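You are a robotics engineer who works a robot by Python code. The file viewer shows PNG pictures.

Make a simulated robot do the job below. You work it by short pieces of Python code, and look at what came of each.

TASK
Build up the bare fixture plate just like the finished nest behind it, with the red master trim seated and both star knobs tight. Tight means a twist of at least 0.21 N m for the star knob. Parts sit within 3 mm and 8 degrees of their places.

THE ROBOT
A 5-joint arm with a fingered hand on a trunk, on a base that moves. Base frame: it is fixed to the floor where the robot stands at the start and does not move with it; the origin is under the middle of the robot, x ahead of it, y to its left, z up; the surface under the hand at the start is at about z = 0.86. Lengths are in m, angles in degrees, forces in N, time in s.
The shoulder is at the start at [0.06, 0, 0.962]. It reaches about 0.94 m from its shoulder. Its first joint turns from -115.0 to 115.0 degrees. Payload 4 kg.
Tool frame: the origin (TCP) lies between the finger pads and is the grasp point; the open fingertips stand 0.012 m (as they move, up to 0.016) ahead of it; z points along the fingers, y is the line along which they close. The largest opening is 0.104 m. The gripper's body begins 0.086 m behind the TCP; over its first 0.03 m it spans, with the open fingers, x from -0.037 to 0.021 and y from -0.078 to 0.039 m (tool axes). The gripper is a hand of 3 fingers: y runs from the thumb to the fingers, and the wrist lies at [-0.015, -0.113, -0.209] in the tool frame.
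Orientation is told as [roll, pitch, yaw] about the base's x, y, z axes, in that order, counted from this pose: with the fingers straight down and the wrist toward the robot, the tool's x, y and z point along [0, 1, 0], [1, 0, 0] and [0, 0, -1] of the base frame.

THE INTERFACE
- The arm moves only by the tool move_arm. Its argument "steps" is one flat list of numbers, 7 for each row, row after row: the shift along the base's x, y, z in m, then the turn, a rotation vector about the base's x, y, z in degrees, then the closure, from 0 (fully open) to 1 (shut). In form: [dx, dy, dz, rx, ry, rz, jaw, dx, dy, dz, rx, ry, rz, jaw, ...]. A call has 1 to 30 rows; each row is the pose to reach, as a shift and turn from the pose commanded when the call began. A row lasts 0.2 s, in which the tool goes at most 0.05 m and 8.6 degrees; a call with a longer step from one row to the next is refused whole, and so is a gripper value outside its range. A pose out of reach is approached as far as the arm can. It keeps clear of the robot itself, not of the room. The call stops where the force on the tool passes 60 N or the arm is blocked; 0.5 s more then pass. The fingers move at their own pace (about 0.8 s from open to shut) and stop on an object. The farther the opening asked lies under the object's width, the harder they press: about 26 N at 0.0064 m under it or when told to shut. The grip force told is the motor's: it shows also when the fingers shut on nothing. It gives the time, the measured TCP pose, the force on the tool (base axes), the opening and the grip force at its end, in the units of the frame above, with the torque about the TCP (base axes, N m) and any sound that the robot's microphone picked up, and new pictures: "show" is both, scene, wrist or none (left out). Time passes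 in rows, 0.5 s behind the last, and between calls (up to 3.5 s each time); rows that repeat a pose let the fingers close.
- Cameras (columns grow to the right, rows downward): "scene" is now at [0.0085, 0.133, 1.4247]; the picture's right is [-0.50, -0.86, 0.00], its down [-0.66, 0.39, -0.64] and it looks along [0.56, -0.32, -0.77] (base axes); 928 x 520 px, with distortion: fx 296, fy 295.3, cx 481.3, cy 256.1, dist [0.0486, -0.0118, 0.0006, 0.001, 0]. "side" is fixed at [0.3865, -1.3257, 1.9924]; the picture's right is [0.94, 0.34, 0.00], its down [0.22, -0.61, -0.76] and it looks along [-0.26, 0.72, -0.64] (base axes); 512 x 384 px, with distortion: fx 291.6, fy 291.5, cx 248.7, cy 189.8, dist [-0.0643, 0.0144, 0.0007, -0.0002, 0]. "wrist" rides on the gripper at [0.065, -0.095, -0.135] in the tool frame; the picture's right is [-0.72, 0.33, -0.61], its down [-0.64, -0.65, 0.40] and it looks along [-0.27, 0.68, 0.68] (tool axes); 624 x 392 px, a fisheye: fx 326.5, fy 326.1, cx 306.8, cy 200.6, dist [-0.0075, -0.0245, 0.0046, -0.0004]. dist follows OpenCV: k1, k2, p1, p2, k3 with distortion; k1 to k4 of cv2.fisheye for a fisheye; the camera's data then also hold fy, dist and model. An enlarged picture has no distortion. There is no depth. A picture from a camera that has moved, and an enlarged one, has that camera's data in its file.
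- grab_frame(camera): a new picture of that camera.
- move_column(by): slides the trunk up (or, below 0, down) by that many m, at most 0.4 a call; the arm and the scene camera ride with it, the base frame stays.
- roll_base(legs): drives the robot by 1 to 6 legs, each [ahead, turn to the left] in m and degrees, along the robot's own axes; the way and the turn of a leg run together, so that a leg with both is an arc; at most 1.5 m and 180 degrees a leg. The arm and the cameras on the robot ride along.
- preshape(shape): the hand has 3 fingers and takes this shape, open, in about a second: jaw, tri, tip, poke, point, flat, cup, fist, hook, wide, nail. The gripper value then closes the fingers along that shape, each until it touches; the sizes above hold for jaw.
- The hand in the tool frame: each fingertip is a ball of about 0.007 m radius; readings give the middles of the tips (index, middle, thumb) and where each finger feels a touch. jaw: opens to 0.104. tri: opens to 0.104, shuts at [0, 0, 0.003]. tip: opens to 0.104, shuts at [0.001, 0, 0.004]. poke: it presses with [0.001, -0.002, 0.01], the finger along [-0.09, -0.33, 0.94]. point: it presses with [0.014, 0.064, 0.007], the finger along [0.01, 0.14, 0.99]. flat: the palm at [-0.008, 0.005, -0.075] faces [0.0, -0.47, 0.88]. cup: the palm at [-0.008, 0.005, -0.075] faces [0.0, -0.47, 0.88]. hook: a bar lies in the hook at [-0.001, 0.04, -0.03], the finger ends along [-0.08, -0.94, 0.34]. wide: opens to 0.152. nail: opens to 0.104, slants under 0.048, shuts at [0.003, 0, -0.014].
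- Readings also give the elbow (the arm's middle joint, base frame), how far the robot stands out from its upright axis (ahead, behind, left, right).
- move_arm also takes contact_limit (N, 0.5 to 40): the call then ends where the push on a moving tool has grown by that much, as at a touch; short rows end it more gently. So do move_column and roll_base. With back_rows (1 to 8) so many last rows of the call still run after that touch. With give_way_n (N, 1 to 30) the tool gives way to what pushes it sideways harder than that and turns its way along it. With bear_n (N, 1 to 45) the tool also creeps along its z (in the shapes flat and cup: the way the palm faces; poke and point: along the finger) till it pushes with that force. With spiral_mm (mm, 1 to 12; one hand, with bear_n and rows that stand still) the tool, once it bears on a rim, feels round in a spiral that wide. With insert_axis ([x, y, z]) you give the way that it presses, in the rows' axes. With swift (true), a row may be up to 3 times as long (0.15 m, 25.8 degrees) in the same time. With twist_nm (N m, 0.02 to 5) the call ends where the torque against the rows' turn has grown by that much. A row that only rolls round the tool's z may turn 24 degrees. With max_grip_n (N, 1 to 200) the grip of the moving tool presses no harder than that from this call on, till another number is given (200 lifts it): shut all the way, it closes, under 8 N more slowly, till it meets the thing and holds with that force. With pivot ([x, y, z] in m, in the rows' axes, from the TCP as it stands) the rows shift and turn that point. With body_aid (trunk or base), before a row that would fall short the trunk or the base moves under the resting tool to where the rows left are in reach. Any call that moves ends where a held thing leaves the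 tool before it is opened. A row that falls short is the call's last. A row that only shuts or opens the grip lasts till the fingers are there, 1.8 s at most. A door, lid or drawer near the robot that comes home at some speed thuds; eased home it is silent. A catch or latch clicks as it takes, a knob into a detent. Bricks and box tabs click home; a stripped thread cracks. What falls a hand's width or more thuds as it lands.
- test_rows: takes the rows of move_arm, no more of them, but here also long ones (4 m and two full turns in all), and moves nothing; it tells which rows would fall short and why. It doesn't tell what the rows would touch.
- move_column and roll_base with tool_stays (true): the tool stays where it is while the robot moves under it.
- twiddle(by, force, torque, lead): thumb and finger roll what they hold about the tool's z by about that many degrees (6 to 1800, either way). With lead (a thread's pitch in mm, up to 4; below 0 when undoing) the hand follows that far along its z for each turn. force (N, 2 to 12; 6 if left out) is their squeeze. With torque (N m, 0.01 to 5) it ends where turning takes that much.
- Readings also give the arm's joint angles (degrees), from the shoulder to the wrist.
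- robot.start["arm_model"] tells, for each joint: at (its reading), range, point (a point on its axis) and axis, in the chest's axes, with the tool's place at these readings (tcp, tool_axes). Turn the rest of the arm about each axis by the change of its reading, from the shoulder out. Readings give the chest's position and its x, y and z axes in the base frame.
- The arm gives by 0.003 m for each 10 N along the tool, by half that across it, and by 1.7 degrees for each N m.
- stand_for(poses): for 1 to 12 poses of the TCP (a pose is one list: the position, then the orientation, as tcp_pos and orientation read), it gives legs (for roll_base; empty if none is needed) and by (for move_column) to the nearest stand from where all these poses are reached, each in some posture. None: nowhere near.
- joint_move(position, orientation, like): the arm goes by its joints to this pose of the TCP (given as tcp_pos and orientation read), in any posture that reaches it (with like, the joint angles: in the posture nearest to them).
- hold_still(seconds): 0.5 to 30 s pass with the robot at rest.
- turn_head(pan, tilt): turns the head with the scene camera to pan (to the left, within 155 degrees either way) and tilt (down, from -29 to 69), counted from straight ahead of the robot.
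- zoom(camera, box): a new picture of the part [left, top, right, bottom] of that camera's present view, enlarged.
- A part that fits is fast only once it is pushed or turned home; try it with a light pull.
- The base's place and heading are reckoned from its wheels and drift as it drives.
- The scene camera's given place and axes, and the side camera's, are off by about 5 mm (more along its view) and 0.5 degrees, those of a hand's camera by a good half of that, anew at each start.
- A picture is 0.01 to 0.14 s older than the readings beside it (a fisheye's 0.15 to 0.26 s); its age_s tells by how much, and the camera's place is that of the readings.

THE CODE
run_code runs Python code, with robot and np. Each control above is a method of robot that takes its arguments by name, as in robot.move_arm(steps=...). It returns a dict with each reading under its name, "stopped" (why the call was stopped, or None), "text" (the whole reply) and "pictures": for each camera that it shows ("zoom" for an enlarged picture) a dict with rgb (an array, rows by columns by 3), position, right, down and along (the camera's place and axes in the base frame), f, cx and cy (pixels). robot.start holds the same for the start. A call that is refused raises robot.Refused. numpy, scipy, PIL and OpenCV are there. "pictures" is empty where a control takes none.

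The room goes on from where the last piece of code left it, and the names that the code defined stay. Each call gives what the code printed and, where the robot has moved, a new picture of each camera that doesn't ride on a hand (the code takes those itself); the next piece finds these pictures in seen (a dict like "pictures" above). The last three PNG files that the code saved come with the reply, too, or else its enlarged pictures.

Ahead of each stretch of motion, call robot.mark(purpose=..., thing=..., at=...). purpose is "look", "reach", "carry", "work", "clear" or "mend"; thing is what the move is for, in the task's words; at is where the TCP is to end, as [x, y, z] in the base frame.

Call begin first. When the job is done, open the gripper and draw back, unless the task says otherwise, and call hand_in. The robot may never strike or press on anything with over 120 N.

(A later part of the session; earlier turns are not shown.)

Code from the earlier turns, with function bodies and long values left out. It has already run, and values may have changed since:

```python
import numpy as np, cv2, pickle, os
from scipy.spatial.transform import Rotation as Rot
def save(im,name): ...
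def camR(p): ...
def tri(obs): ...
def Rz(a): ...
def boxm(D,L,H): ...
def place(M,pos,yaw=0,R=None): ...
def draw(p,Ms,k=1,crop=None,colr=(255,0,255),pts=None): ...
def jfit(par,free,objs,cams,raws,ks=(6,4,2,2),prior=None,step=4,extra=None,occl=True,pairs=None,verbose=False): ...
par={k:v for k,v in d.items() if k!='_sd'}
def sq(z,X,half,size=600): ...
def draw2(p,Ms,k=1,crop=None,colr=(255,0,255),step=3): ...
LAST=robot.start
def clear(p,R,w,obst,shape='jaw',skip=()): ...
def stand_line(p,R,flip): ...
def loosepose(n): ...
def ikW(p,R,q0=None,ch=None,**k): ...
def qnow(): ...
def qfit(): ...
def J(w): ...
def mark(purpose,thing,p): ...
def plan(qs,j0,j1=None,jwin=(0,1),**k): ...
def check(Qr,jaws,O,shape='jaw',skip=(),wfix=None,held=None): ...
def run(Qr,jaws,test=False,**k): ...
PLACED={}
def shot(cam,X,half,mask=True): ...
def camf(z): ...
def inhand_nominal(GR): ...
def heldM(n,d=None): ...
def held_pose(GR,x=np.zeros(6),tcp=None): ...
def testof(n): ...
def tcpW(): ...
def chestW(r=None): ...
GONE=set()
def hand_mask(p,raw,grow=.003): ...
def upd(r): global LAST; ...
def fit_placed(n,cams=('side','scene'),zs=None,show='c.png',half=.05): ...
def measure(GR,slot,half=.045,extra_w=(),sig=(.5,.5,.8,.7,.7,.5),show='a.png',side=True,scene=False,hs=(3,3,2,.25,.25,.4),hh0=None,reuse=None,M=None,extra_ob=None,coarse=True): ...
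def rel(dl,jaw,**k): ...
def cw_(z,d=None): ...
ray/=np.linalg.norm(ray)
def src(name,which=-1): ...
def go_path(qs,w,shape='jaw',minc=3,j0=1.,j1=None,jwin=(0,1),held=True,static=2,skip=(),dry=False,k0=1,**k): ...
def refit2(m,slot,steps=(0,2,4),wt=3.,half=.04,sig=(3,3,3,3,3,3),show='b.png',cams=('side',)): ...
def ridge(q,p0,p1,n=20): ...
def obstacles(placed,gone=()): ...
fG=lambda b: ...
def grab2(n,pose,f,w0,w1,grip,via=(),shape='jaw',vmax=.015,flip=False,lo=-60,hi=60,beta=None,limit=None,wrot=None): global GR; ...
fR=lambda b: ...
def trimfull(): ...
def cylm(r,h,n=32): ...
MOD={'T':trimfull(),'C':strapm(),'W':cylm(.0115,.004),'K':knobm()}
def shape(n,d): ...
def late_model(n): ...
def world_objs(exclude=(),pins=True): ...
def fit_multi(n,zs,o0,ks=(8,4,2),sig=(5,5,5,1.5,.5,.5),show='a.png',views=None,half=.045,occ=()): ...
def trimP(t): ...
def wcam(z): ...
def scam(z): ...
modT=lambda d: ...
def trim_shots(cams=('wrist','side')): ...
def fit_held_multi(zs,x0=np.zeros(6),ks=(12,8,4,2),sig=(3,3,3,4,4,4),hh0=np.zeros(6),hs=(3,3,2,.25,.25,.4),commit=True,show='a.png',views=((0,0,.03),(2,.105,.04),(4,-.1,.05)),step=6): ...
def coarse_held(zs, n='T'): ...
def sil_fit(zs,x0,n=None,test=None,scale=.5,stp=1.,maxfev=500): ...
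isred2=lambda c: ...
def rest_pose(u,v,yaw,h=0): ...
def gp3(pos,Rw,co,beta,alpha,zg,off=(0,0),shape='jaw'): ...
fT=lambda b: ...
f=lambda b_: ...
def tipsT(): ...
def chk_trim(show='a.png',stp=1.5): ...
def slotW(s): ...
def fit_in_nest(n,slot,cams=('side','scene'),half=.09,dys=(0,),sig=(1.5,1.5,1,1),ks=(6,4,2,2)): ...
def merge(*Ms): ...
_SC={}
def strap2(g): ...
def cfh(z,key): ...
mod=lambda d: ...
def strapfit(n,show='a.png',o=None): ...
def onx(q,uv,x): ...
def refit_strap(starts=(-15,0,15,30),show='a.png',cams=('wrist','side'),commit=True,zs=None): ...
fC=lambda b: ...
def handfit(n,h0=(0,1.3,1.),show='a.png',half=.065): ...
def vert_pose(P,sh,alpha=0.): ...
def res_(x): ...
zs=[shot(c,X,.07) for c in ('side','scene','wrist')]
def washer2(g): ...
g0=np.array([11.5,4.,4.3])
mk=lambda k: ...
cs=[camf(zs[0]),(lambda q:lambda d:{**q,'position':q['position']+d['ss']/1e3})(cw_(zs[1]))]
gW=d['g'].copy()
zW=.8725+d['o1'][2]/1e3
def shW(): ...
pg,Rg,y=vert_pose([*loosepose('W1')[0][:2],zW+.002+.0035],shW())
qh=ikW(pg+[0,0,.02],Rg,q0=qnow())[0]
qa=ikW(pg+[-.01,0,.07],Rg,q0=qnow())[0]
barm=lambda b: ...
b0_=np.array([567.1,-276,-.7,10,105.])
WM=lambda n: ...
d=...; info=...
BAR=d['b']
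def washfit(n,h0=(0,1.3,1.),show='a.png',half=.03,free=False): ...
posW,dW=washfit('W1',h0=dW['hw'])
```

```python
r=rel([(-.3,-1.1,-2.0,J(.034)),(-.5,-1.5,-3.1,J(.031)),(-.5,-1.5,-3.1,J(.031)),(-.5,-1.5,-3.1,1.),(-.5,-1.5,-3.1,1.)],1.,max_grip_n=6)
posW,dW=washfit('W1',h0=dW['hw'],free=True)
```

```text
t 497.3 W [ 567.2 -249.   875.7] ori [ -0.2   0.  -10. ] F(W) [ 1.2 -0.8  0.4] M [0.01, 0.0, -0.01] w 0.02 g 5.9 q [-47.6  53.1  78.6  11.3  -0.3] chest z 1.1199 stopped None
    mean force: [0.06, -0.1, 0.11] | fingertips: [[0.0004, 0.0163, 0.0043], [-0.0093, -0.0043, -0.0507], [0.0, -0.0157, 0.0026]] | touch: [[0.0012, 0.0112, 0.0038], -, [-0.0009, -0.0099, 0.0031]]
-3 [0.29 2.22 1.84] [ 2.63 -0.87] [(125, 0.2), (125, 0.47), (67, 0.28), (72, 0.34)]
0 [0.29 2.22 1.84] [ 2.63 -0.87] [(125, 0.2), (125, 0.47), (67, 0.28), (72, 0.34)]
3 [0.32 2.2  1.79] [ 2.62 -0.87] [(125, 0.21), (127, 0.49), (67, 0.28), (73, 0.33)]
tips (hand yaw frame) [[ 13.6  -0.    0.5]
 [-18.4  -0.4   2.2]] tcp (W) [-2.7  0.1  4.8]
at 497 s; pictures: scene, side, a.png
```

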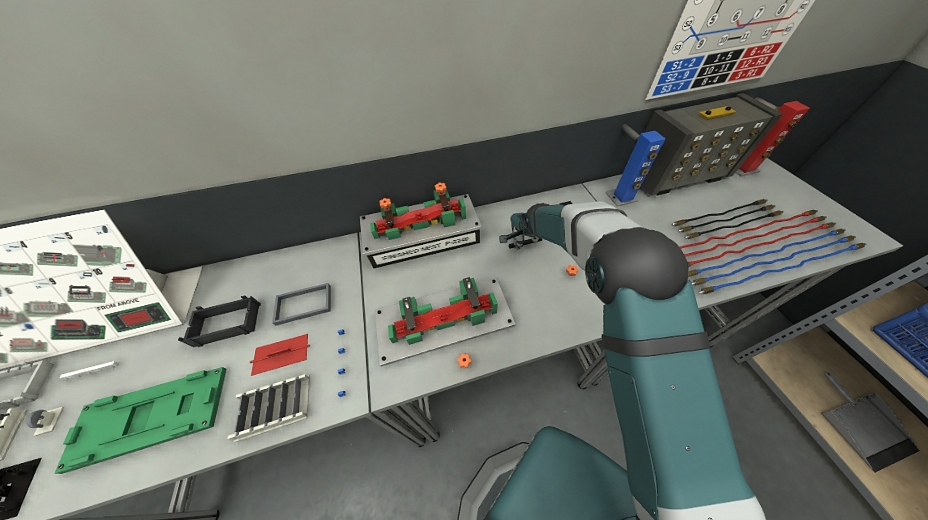

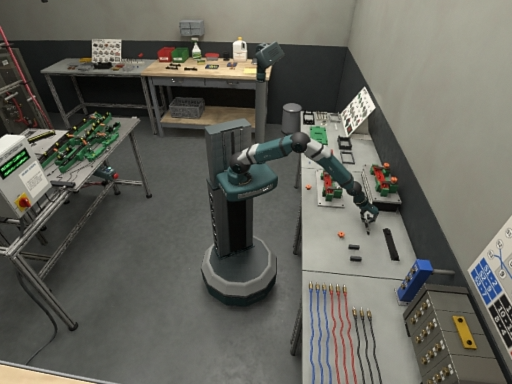

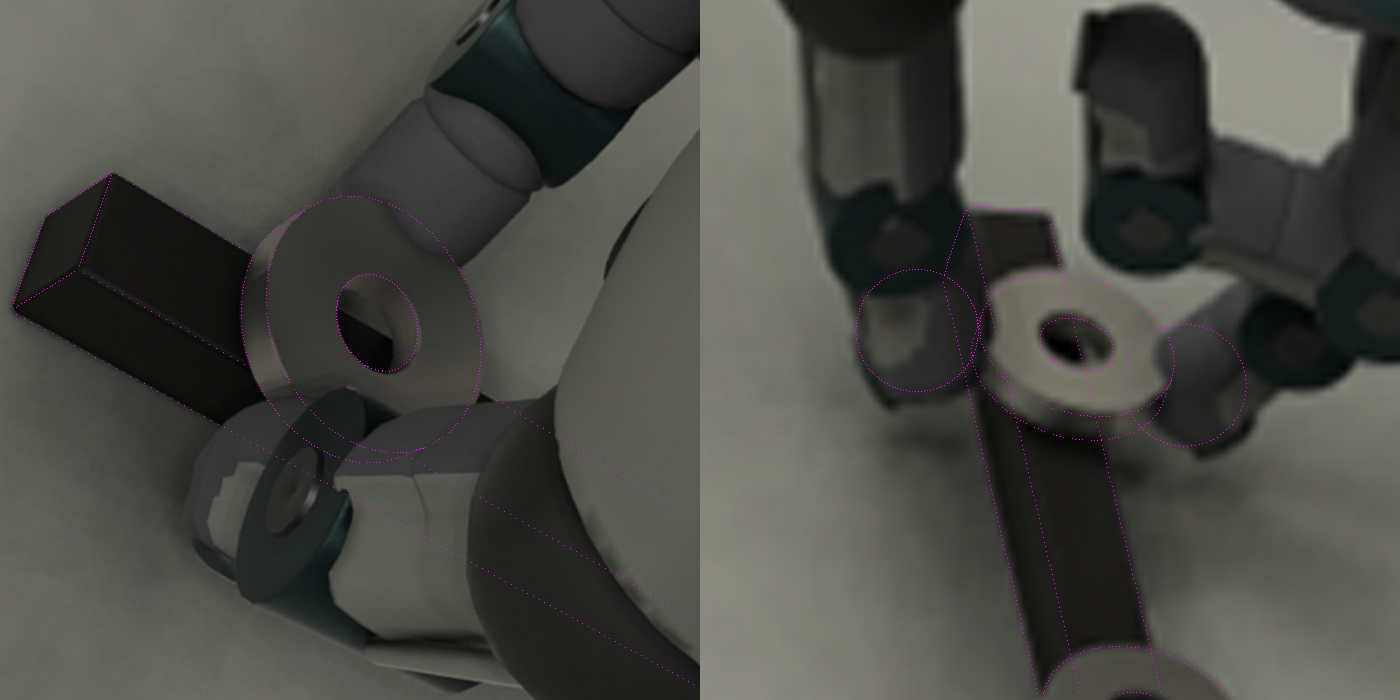

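```python
GR=dict(n='W1',pose0=(posW,np.eye(3)),tcp0=tcpW()); GR['t'],GR['R']=inhand_nominal(GR); GONE.add('W1')
def refit_small(h0,hs=1.,show='a.png',cams=('wrist','side','scene'),commit=True,half=.025,sig=(1.5,1.5,1.5,6,6,.01),ks=(8,5,3,2),zc=.002):
    n=GR['n']; M=heldM(n); tc=tcpW(); pos,Rw=held_pose(GR); X=pos+Rw@[0,0,zc]
    zs=[z for z in (shot(c,X,half*1.2 if c=='wrist' else .05) for c in cams) if z is not None]; h0=np.array(h0,float)
    def hpose(d):
        Ro=Rot.from_rotvec(d['x'][3:],degrees=True).as_matrix(); return X+(d['hw']+d['x'][:3])/1e3-Ro@Rw@[0,0,zc],Ro@Rw
    mod=lambda d:place(M,hpose(d)[0],R=hpose(d)[1]); cs=[cfh(z,'hw') for z in zs]
    for z in zs: z['ks']=1. if z['cam']=='wrist' else .7
    d,info=jfit({**par,'x':np.zeros(6),'hw':h0.copy()},['x','hw'],{n:(mod,testof(n))},cs,zs,ks=ks,step=3,prior=lambda d:np.r_[d['x']/np.array(sig),(d['hw']-h0)/hs]*2)
    a,b=hpose(d); print('x',d['x'].round(2),'hw',d['hw'].round(2),list(info.values()),'W pos',(a*1e3).round(1),'axis tilt',np.degrees(b[:2,2]).round(1))
    save(np.hstack([draw(sq(c(d),X,half,600),[mod(d)]) for c in cs]),show)
    t=tc[1].T@(a-d['hw']/1e3-tc[0]); Rr=tc[1].T@b; print('in tool',(t*1e3).round(2),np.degrees(Rr[:2,2]).round(1))
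    if commit: GR['t'],GR['R']=t,Rr
    return d
d=refit_small(dW['hw'],hs=.3)
```

```text
x [-0.72  0.5   1.06 -0.6   0.62  0.  ] hw [0.3  2.19 1.82] [(189, 0.43), (14, 0.26)] W pos [ 569.5 -246.4  873.7] axis tilt [0.6 0.6]
in tool [0.76 1.9  3.76] [0.5 0.5]
at 497 s; pictures: a.png
```

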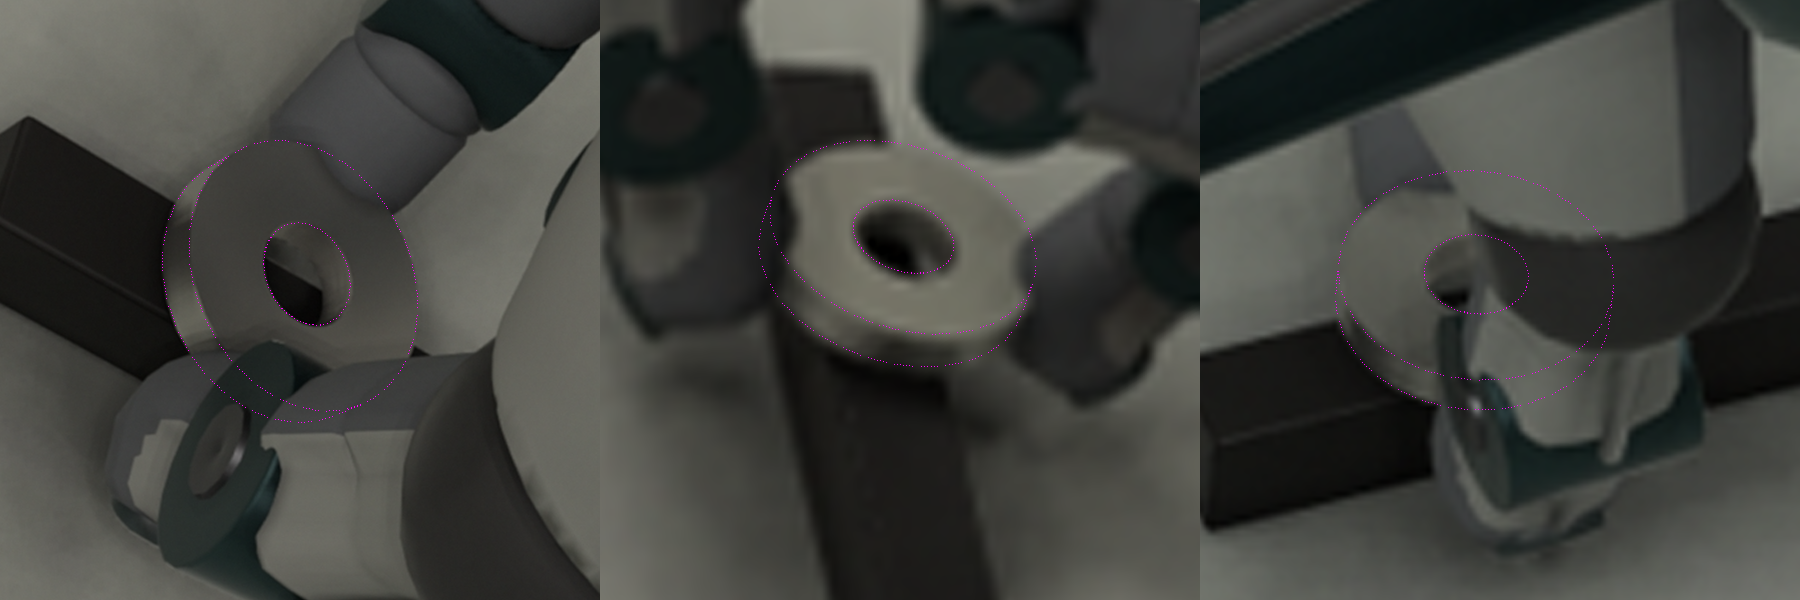

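```python
def axis_pose(P,level=True):
    """hand pose that puts the held round part's origin at P with its axis upright"""
    P=np.array(P,float); p,R,y=vert_pose(P,shW())
    if level:
        for i in range(6):
            ax=R@GR['R'][:,2]; v=np.cross(ax,[0,0,1.]); R=Rot.from_rotvec(v).as_matrix()@R; p=P-R@GR['t']
            W,h=stand_line(p,R,False); dv=W[:2]-shW()[:2]; R=Rz(np.degrees(np.arctan2(dv[1],dv[0])-np.arctan2(h[1],h[0])))@R
    else:
        for i in range(3): p,R,y=vert_pose(P-R@GR['t'],shW())
    return P-R@GR['t'],R
def qax(P,level=True):
    p,R=axis_pose(P,level); q,e,rr=ikW(p,R,q0=qnow(),tool=GR['t']); assert e<1e-4 and abs(rr).max()<.3,(e,rr); return q
ps,ys=slotW('wR'); print(ps)
p,R=tcpW(); qs=[ikW(p+np.array(u),R,q0=qnow())[0] for u in ((0,0,.03),(-.03,.01,.09))]
qs+=[qax(ps+[.005,-.03,.065]),qax(ps+[-.001,-.0015,.04]),qax(ps+[-.001,-.0015,.023])]
mark('carry','washer',axis_pose(ps)[0])
r=go_path(qs,.02,'tip')
m=measure(GR,'wR',half=.03,sig=(.7,.7,.7,2,2,.01),hh0=(1,1.5,1,0,0,0),scene=True)
```

```text
[ 0.426 -0.054  0.935]
rows 10 min clearance (np.float64(4.9), 'studR', 9)  q end [-64.8  24.7 114.2   3.6   0.9]
t 500.0 W [421.4 -55.3 963.5] ori [ 0.7 -0.7  6.4] F(W) [-0.3  0.3  1. ] M [-0.01, -0.02, 0.01] w 0.0206 g 5.7 q [-65.   24.2 114.7   3.4   1.1] chest z 1.1199 stopped None
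    mean force: [0.11, 0.47, -0.37] | fingertips: [[0.0006, 0.0168, 0.0036], [-0.0073, -0.0026, -0.0583], [0.0003, -0.0159, 0.0029]] | touch: [[0.0009, 0.0121, 0.0031], -, [-0.0006, -0.0095, 0.0026]]
x [ 0.81 -0.44 -0.63 -0.61  1.04 -0.  ] hh [2.09 1.55 0.14 0.01 0.18 0.12] side [-0.05 -0.33] {'wrist': (8227, 0.75), 'wrist*': (207, 0.48), 'side': (1178, 0.31), 'side*': (55, 0.3), 'scene': (1033, 0.36)}
OFFSET from seat mm [-1.12  2.08 25.54] rot [ 1.2  -0.68 17.29]
at 500 s; pictures: scene, side, a.png
```

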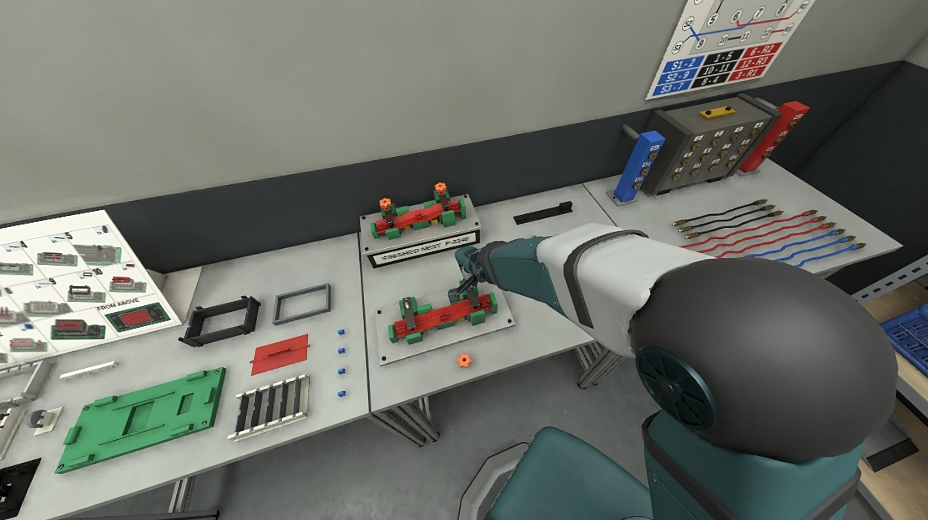

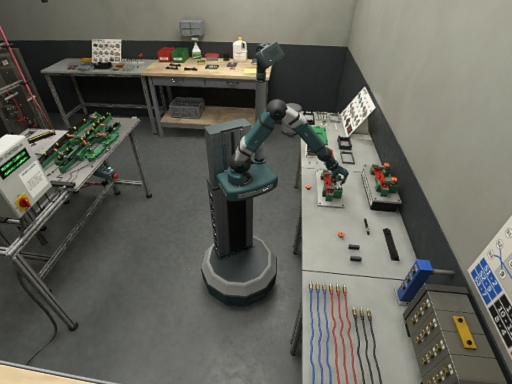

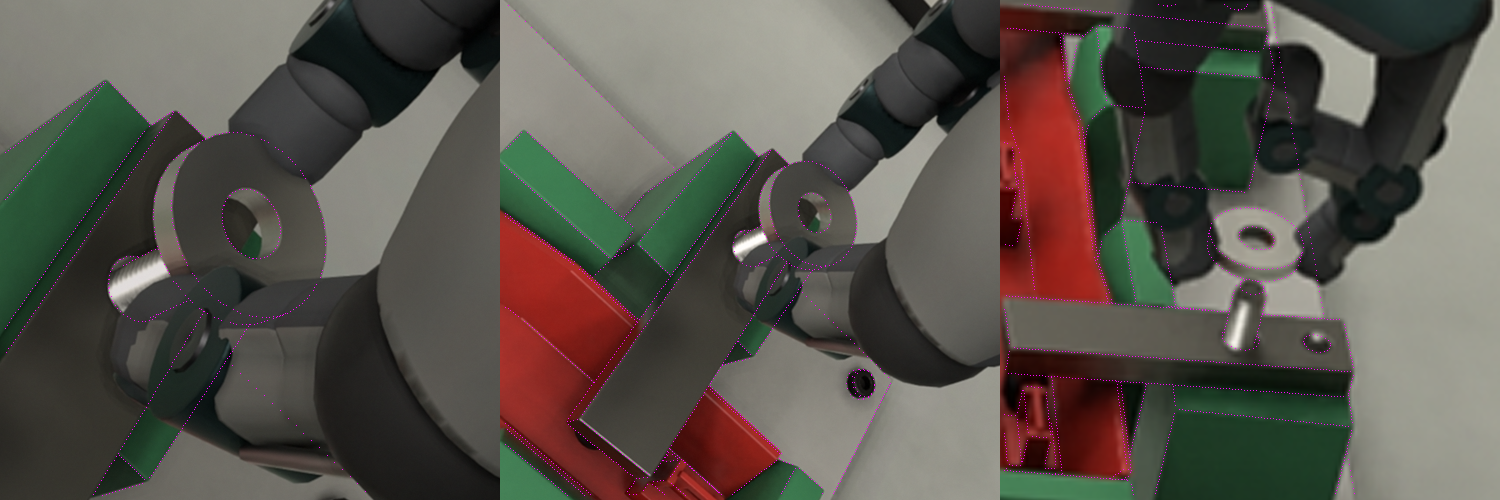

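```python
r=rel([(.7,-1.3,-3.5),(1.1,-2.0,-7),(1.1,-2.0,-7)],1.)
m=measure(GR,'wR',half=.03,sig=(.4,.4,.4,2,2,.01),hh0=m['d']['hh'],scene=True)
```

```text
t 500.7 W [423.2 -56.8 955.6] ori [ 0.5 -0.5  6.3] F(W) [ 0.4  0.1 -1. ] M [0.01, 0.05, -0.01] w 0.0206 g 6.0 q [-64.9  25.3 114.6   2.5   0.9] chest z 1.1199 stopped None
    fingertips: [[0.0006, 0.0168, 0.0036], [-0.0073, -0.0026, -0.0583], [0.0003, -0.0159, 0.0029]] | touch: [[0.0012, 0.012, 0.0034], -, [-0.0004, -0.0098, 0.0026]]
x [ 0.05 -0.09 -0.1  -0.19  0.45 -0.  ] hh [1.14 2.02 2.35 0.14 0.2  0.2 ] side [-0.04 -0.2 ] {'wrist': (7318, 0.74), 'wrist*': (215, 0.42), 'side': (1149, 0.33), 'side*': (52, 1.42), 'scene': (1048, 0.36)}
OFFSET from seat mm [-0.34  1.07 20.  ] rot [ 1.6  -0.72 17.26]
at 501 s; pictures: scene, side, a.png
```

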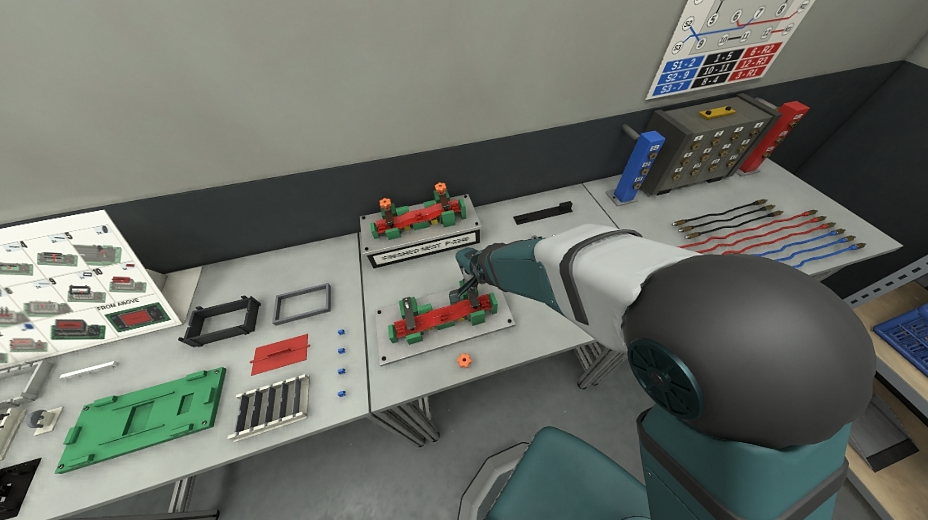

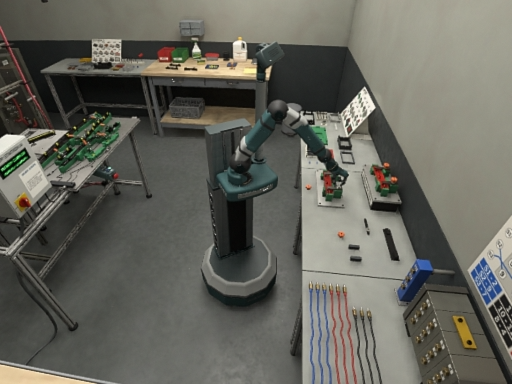

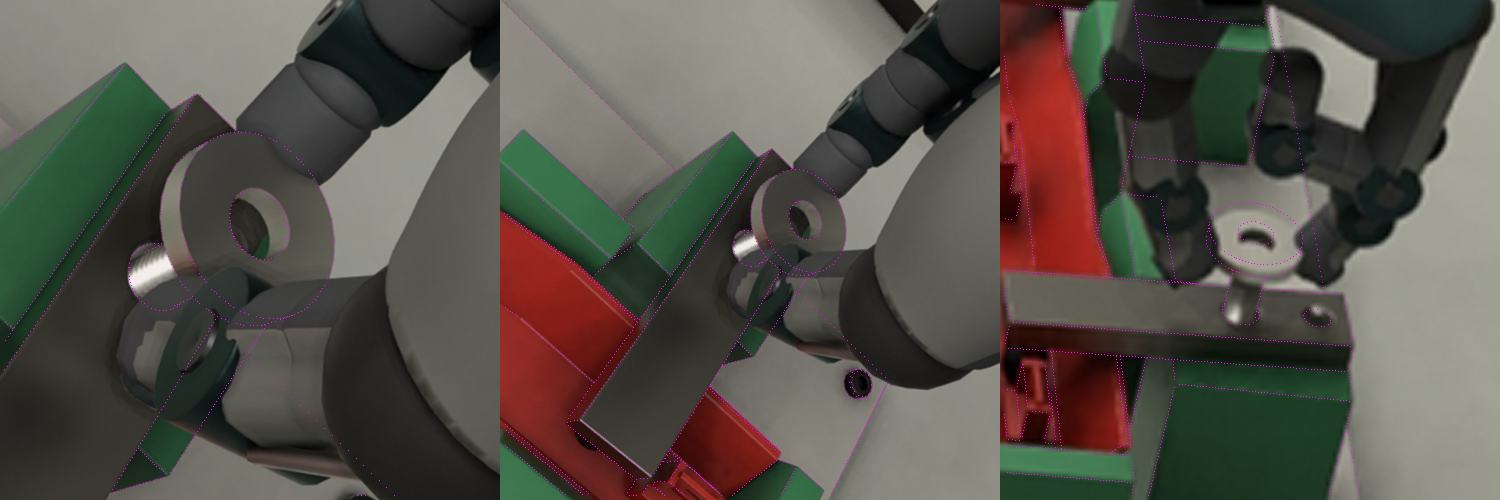

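```python
sv=(GR['t'].copy(),GR['R'].copy())
refit2(m,'wR',steps=(-3,-1.5,0),wt=3,half=.025,sig=(3,3,3,2,2,.01))
print(GR['t']*1e3,sv[0]*1e3)
```

```text
-3 [-0.68  1.33  1.8  -1.17  0.25 -0.  ] {(0, 'W1'): (137, 0.54), (1, 'W1'): (34, 1.58)}
-1.5 [-0.68  1.33  1.8  -1.2   0.25 -0.  ] {(0, 'W1'): (136, 0.54), (1, 'W1'): (34, 1.6)}
0 [ 0.26 -0.53 -0.71  0.3   0.12  0.  ] {(0, 'W1'): (142, 0.44), (1, 'W1'): (19, 1.99)}
OFFSET [ 1.13  0.59 18.24] rot [ 1.81 -1.9  17.26]
[1.0417 2.8098 4.7404] [1.7101 1.4181 2.976 ]
at 501 s; pictures: b.png
```

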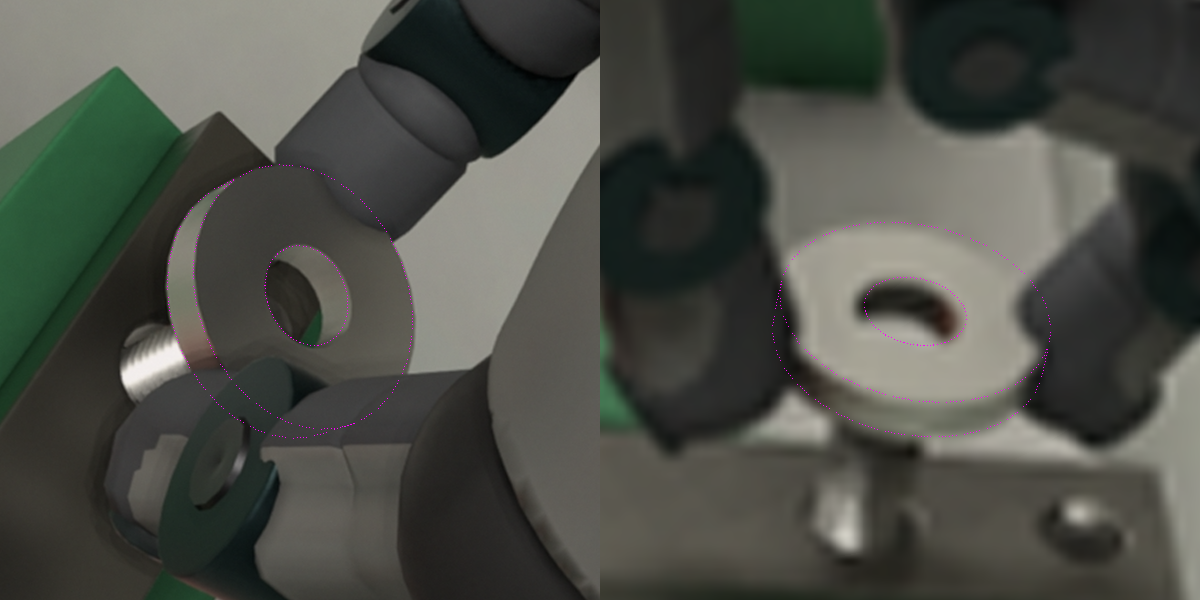

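```python
GR['t'],GR['R']=sv
print([k for k in world_objs() if k[0] not in 'nGSY'])
print(src('hand_mask'))
```

```text
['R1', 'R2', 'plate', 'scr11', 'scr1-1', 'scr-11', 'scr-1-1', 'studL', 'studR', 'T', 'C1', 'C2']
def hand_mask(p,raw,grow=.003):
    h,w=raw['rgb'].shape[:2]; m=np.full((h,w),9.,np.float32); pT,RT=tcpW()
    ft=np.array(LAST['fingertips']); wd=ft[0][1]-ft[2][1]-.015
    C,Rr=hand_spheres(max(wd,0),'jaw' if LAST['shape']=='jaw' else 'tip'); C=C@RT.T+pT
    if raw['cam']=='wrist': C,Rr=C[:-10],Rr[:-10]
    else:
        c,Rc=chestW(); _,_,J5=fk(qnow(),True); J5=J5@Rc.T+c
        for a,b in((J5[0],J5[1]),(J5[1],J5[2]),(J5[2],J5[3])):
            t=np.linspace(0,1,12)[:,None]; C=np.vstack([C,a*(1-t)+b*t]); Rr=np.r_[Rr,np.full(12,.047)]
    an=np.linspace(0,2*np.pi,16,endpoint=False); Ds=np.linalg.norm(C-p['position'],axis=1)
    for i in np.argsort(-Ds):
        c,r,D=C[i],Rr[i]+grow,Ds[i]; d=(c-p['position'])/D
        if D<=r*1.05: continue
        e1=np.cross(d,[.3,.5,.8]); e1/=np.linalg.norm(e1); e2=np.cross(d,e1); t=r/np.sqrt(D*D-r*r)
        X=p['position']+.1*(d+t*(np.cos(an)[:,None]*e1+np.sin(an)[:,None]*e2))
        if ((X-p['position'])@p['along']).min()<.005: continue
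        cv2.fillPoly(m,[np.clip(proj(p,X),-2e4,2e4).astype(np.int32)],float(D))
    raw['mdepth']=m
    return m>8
at 501 s; pictures: none, as the robot has not moved
```

```python
def local(slot,e0,hh,show='a.png',half=.032,cams=('wrist','side','scene'),zc=.002,tilt0=None,yaw=None,ks=(8,5,3,2),grow=-.0005,commit=True):
    n=GR['n']; M=heldM(n); ps,ys=slotW(slot); e0=np.array(e0,float); X=ps+e0/1e3+[0,0,zc]; Xm=(X+ps)/2; sd=slot[1]
    zs=[z for z in (shot(c,Xm,half*1.15 if c=='wrist' else .055) for c in cams) if z is not None]
    for z in zs: z['mask']=hand_mask(cw_(z),z,grow=grow); z['ks']=1. if z['cam']=='wrist' else .8
    WO=world_objs(); keys=['stud'+sd]+[k for k,v in PLACED.items() if v in ('c'+sd,'r'+sd,'w'+sd) and k in WO]
    ob={k:((lambda m_:lambda d:m_)(WO[k][0](par)),WO[k][1]) for k in keys}
    Rw=held_pose(GR)[1]
    hpose=lambda d:(ps+d['e']/1e3,Rot.from_rotvec(d['r'],degrees=True).as_matrix()@Rw)
    ob['held']=(lambda d:place(M,hpose(d)[0],R=hpose(d)[1]),testof(n))
    def cf(z):
        q0=cw_(z); return lambda d:{**q0,'position':q0['position']+d['c'+z['cam']+'_']/1e3}
    c0={'cwrist_':np.array(hh[:3],float),'cside_':np.zeros(3),'cscene_':np.zeros(3)}; sg={'cwrist_':1.5,'cside_':1.,'cscene_':1.5}
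    cs=[cf(z) for z in zs]; rs=np.array([2,2,.01 if n[0]=='W' else 5])
    d,info=jfit({**par,**c0,'e':e0.copy(),'r':np.zeros(3)},['e','r',*c0],ob,cs,zs,ks=ks,step=3,prior=lambda d:np.r_[(d['e']-e0)/3,d['r']/rs,np.concatenate([(d[k]-c0[k])/sg[k] for k in c0])]*2)
    print({zs[k[0]]['cam'][:2]+':'+k[1]:v for k,v in info.items()}); a,b=hpose(d)
    print('LOCAL offset',d['e'].round(2),'sd',d['_sd']['e'].round(2),'tilt',np.degrees(b[:2,2]).round(1),'cams',[d[k].round(2) for k in c0])
    Ms=[o[0](d) for o in ob.values()]
    save(np.hstack([draw2(sq(c(d),Xm,half,600),Ms) for c in cs]),show)
    if commit:
        tc=tcpW(); GR['t']=tc[1].T@(a-d['cwrist_']/1e3-tc[0]); GR['R']=tc[1].T@b
    return d
dl=local('wR',(.5,.6,18.8),m['d']['hh']); print(GR['t']*1e3)
```

```text
{'wr:studR': (6, 1.07), 'wr:R1': (227, 0.48), 'wr:C1': (369, 0.55), 'wr:held': (178, 0.5), 'si:studR': (6, 0.12), 'si:R1': (64, 0.15), 'si:C1': (119, 0.17), 'si:held': (47, 0.82), 'sc:R1': (9, 0.12), 'sc:C1': (82, 0.22)}
LOCAL offset [ 0.57  0.67 18.83] sd [0.1  0.04 0.12] tilt [-1.4 -1.3] cams [array([1.33, 1.95, 2.  ]), array([-0.19,  0.25,  0.28]), array([ 0.14, -0.02,  0.01])]
[1.3045 2.0698 3.7954]
at 501 s; pictures: a.png
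```

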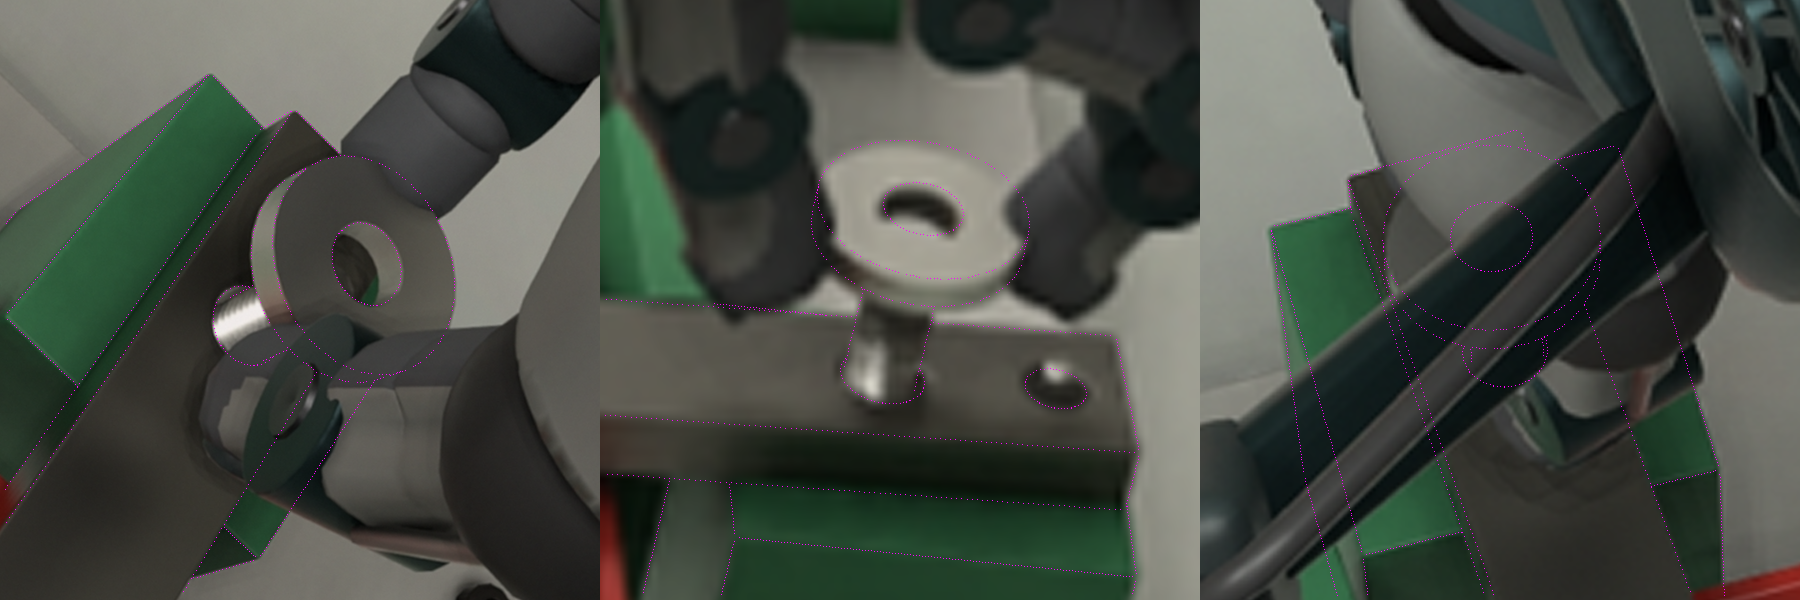

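```python
r=rel([(-.4,-.5,-1.2),(-.5,-.6,-2.5),(-.5,-.6,-4),(-.5,-.6,-6),(-.5,-.6,-9),(-.5,-.6,-11.5)],1.,contact_limit=2)
dl=local('wR',(0,0,7.5),dl['cwrist_'],ks=(14,8,5,3,2))
```

```text
t 502.8 W [423.4 -59.7 945.3] ori [ 0.5 -0.6  6.2] F(W) [-1.   0.2  1.6] M [0.0, -0.02, -0.01] w 0.016 g 5.3 q [-64.7  26.6 114.8   1.    0.8] chest z 1.1199 stopped stopped in row 6: the force on the tool changed by as much as was asked; the commanded pose now lies on the row's line, as far along as the tool got
    fingertips: [[0.0014, 0.0106, 0.0015], [-0.0081, -0.0021, -0.0578], [0.0007, -0.0085, 0.0007]] | touch: [[0.0025, 0.005, 0.0027], -, [0.0037, -0.0075, 0.0065]] | stopped in row 6: the force on the tool changed by as much as was asked; the commanded pose now lies on the row's line, as far along as the tool got
{'wr:studR': (46, 0.47), 'wr:R1': (255, 0.48), 'wr:C1': (342, 0.7), 'wr:held': (69, 0.49), 'si:studR': (3, 0.22), 'si:R1': (67, 0.16), 'si:C1': (109, 0.22), 'si:held': (15, 0.6), 'sc:R1': (14, 0.33), 'sc:C1': (77, 0.23)}
LOCAL offset [-3.66  1.19  9.48] sd [0.16 0.07 0.2 ] tilt [-1.4 -1.5] cams [array([ 1.71,  2.54, -0.27]), array([-0.2 ,  0.23,  0.24]), array([ 0.2 , -0.03,  0.08])]
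at 503 s; pictures: scene, side, a.png
```

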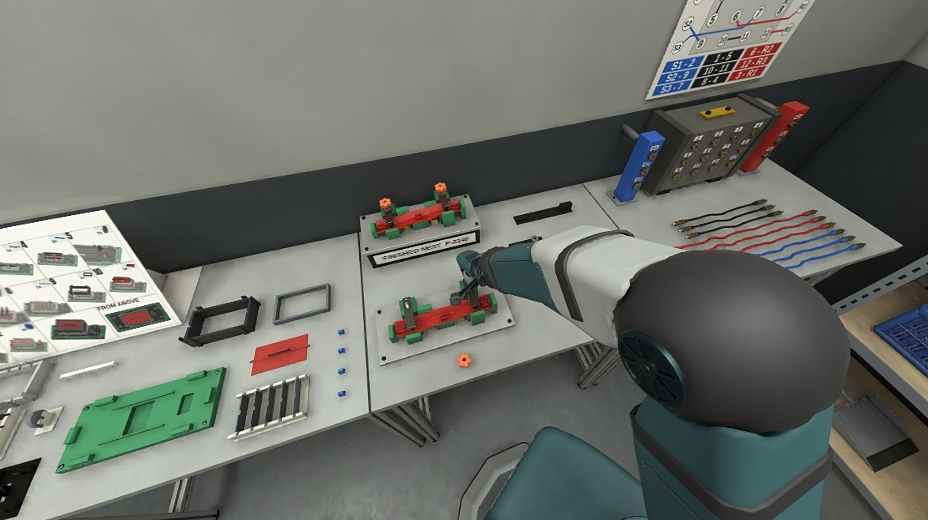

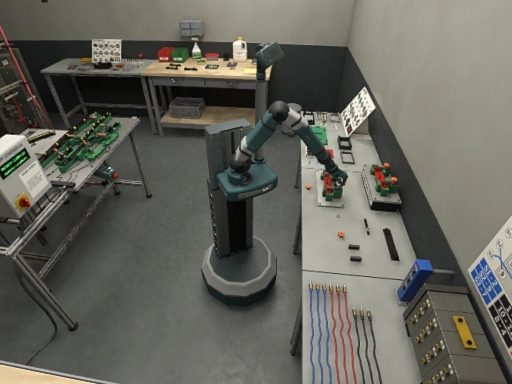

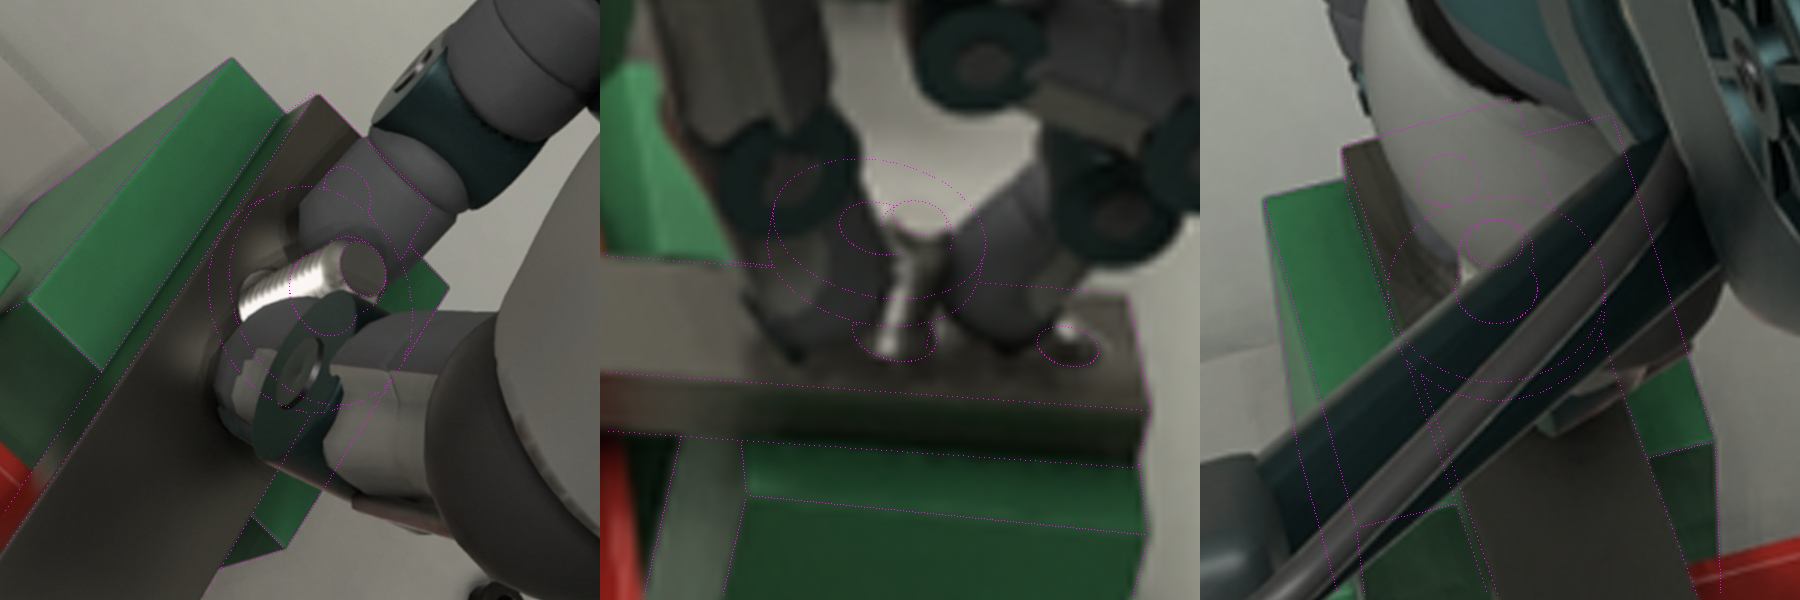

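```python
print(r['text'])
X=np.array([.42,-.2,.862])
zs=[shot(c,X,.16) for c in ('side','scene','wrist')]
qs_=[sq(cw_(z),X,.14,700) for z in zs if z is not None]
save(np.hstack([q['rgb'] for q in qs_]),'a.png')
```

```text
time_s: 502.8
tcp_pos: [0.3705, 0.1347, 0.9455]
orientation: [0.5, -0.6, 31.7]
wrist_force: [-1.0, -0.3, 1.6]
ft_torque: [0.0, -0.02, -0.01]
gripper_width: 0.016
grasp_force: 5.3
shape: tip
fingertips: [[0.0014, 0.0106, 0.0015], [-0.0081, -0.0021, -0.0578], [0.0007, -0.0085, 0.0007]]
touch: [[0.0025, 0.005, 0.0027], -, [0.0037, -0.0075, 0.0065]]
joint angles: [-64.7, 26.6, 0.0, 114.8, 0.0, 1.0, 0.8]
elbow: [0.0709, -0.0742, 1.4078]
joints allow a turn about the tool's z of: [0.0, 0.0]
trunk travel left (down, up): [-0.633, 0.357]
robot x, y, heading: [-0.138, -0.1424, -32.3]
stands out: [0.321, 0.286, 0.548, 0.326]
chest position: [-0.1382, -0.1426, 1.1199]
chest axes: [[0.8459, -0.5334, 0.0001], [0.5334, 0.8459, -0.0001], [0.0, 0.0001, 1.0]]
head pan, tilt: [40.1, 52.1]
stopped in row 6: the force on the tool changed by as much as was asked; the commanded pose now lies on the row's line, as far along as the tool got
at 503 s; pictures: none, as the robot has not moved
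```

View a.png

```text
The path a.png is not an absolute path, it should start with `/`. Maybe you meant /a.png?
```

```python
print([z is not None for z in zs],len(qs_))
save(np.hstack([q['rgb'] for q in qs_]),'c.png')
```

```text
[True, True, True] 3
at 503 s; pictures: none, as the robot has not moved
```

```python
qs_=[sq(cw_(z),X,.14,600) for z in zs]
save(np.hstack([q['rgb'] for q in qs_]),'a.png')
```

```text
at 503 s; pictures: a.png
```

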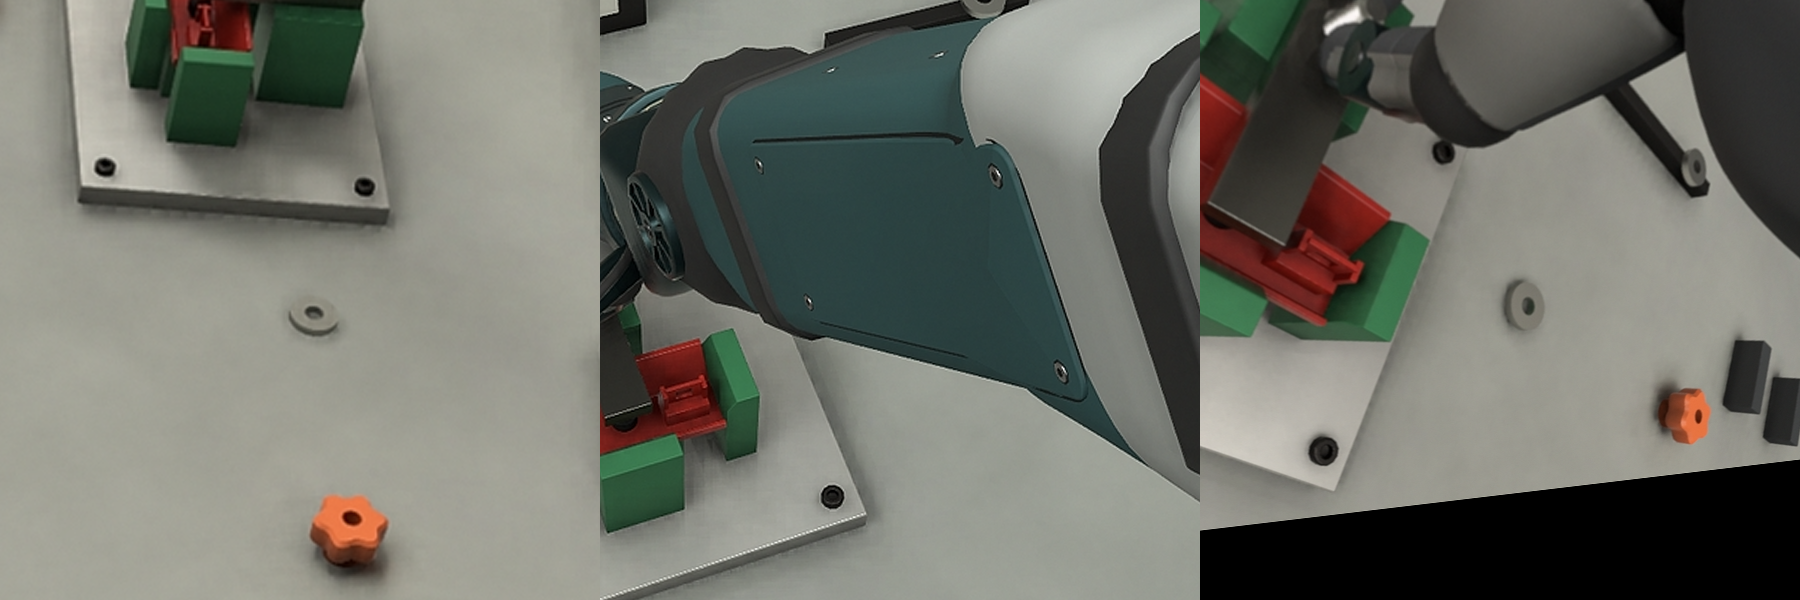

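```python
Xw,e=tri([(qs_[0],(314,314)),(qs_[2],(1527-1200,305))]); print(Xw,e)
d0=ray(qs_[0],(314,313))[0]; o=qs_[0]['position']; X=o+d0*(.8647-o[2])/d0[2]; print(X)
z=shot('side',X,.04)
d,info=jfit({**par,'o':X[:2]*1e3},['o'],{'w':(lambda d:place(MOD['W'],[*d['o']/1e3,.8609]),None)},[camf(z)],[z],ks=(8,4,2)); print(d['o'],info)
save(draw(sq(cw_(z),X,.03,500),[place(MOD['W'],[*d['o']/1e3,.8609])]),'a.png'); W1T=np.r_[d['o']/1e3,.8609]
print(src('loosepose'))
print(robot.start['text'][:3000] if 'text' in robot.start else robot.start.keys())
```

```text
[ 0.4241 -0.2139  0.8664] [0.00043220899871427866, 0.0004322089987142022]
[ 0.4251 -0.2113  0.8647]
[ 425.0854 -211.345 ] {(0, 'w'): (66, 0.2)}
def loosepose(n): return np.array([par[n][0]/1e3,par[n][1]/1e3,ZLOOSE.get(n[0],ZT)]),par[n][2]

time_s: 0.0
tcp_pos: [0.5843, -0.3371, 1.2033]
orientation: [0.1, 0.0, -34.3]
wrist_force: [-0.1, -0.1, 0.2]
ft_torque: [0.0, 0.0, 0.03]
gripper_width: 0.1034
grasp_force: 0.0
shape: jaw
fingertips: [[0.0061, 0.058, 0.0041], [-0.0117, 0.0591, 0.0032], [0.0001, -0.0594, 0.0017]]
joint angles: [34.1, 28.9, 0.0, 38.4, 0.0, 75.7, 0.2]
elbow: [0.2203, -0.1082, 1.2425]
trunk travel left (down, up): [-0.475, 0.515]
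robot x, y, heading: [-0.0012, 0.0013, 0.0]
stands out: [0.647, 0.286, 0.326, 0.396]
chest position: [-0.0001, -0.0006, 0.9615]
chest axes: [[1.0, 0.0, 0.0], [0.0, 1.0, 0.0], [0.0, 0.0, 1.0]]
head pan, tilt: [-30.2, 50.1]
at 503 s; pictures: a.png
```

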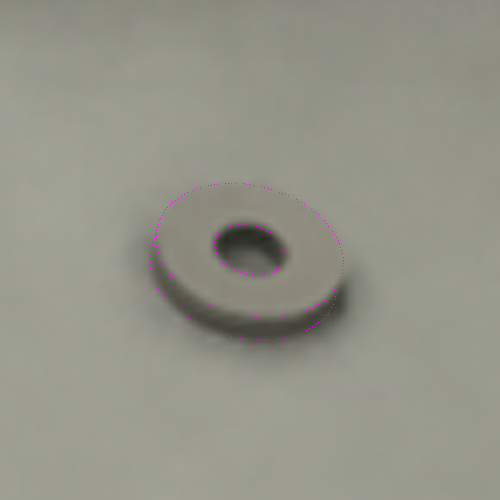

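```python
par['W1'][:2]=W1T[:2]*1e3; GONE.add('W1')
pg,Rg,y=vert_pose(W1T+[0,0,.0],shW()); print(y)
mark('mend','washer',pg)
p,R=tcpW(); q0=qfit(); ql=ikW(p+[0,0,.04],R,q0=qnow())[0]
qm=ikW(*vert_pose([.425,-.15,.985],shW())[:2],q0=qnow())[0]; qh=ikW(pg+[0,0,.05],Rg,q0=qnow())[0]
Qr,js=plan([ql,qm,qh],J(.024),J(.06),jwin=(.25,1)); c,lim=check(Qr[1:],js[1:],obstacles(PLACED,GONE),'tip'); assert c>5 and not lim
r=run(np.vstack([q0,Qr]),np.r_[J(.022),js])
r=upd(robot.preshape(shape='nail')); print(r['text'])
fit_placed('C1',half=.07)
```

```text
-9.067821839194819
rows 7 min clearance (np.float64(20.0), 'studR', 0)  q end [-48.8  31.2 114.2  -2.4   0. ]
t 505.8 W [ 424.7 -211.9  908.9] ori [ 0.2 -0.1 -9.3] F(W) [0.1 0.9 0.1] M [0.05, 0.0, -0.01] w 0.0571 g 0.0 q [-48.7  31.1 114.7  -2.8   0.3] chest z 1.1199 stopped None
    fingertips: [[-0.0004, 0.0368, 0.004], [-0.0089, -0.004, -0.0469], [-0.0007, -0.0374, 0.0034]]
time_s: 506.7
tcp_pos: [0.4383, -0.0037, 0.9107]
orientation: [0.2, 0.0, 16.3]
wrist_force: [-0.3, -0.3, 0.6]
ft_torque: [0.05, -0.01, 0.04]
gripper_width: 0.0961
grasp_force: 0.0
shape: nail
fingertips: [[0.0003, 0.0568, 0.0039], [-0.0089, -0.004, -0.0469], [0.0002, -0.0589, 0.0024]]
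joint angles: [-48.7, 31.1, 0.0, 114.7, 0.0, -2.8, 0.2]
elbow: [0.1078, -0.1154, 1.3918]
trunk travel left (down, up): [-0.633, 0.357]
robot x, y, heading: [-0.138, -0.1424, -32.3]
stands out: [0.462, 0.286, 0.478, 0.326]
chest position: [-0.138, -0.1425, 1.1199]
chest axes: [[0.8459, -0.5334, 0.0], [0.5334, 0.8459, -0.0002], [0.0001, 0.0002, 1.0]]
head pan, tilt: [40.1, 52.1]
C1 in cR du,dv,dyaw,dz [ 0.22  0.16  1.37 -0.15] sd [0.17 0.05 0.05 0.3 ] {'side': (6, 0.12), 'scene': (211, 0.17)}
at 509 s; pictures: scene, side, c.png
```

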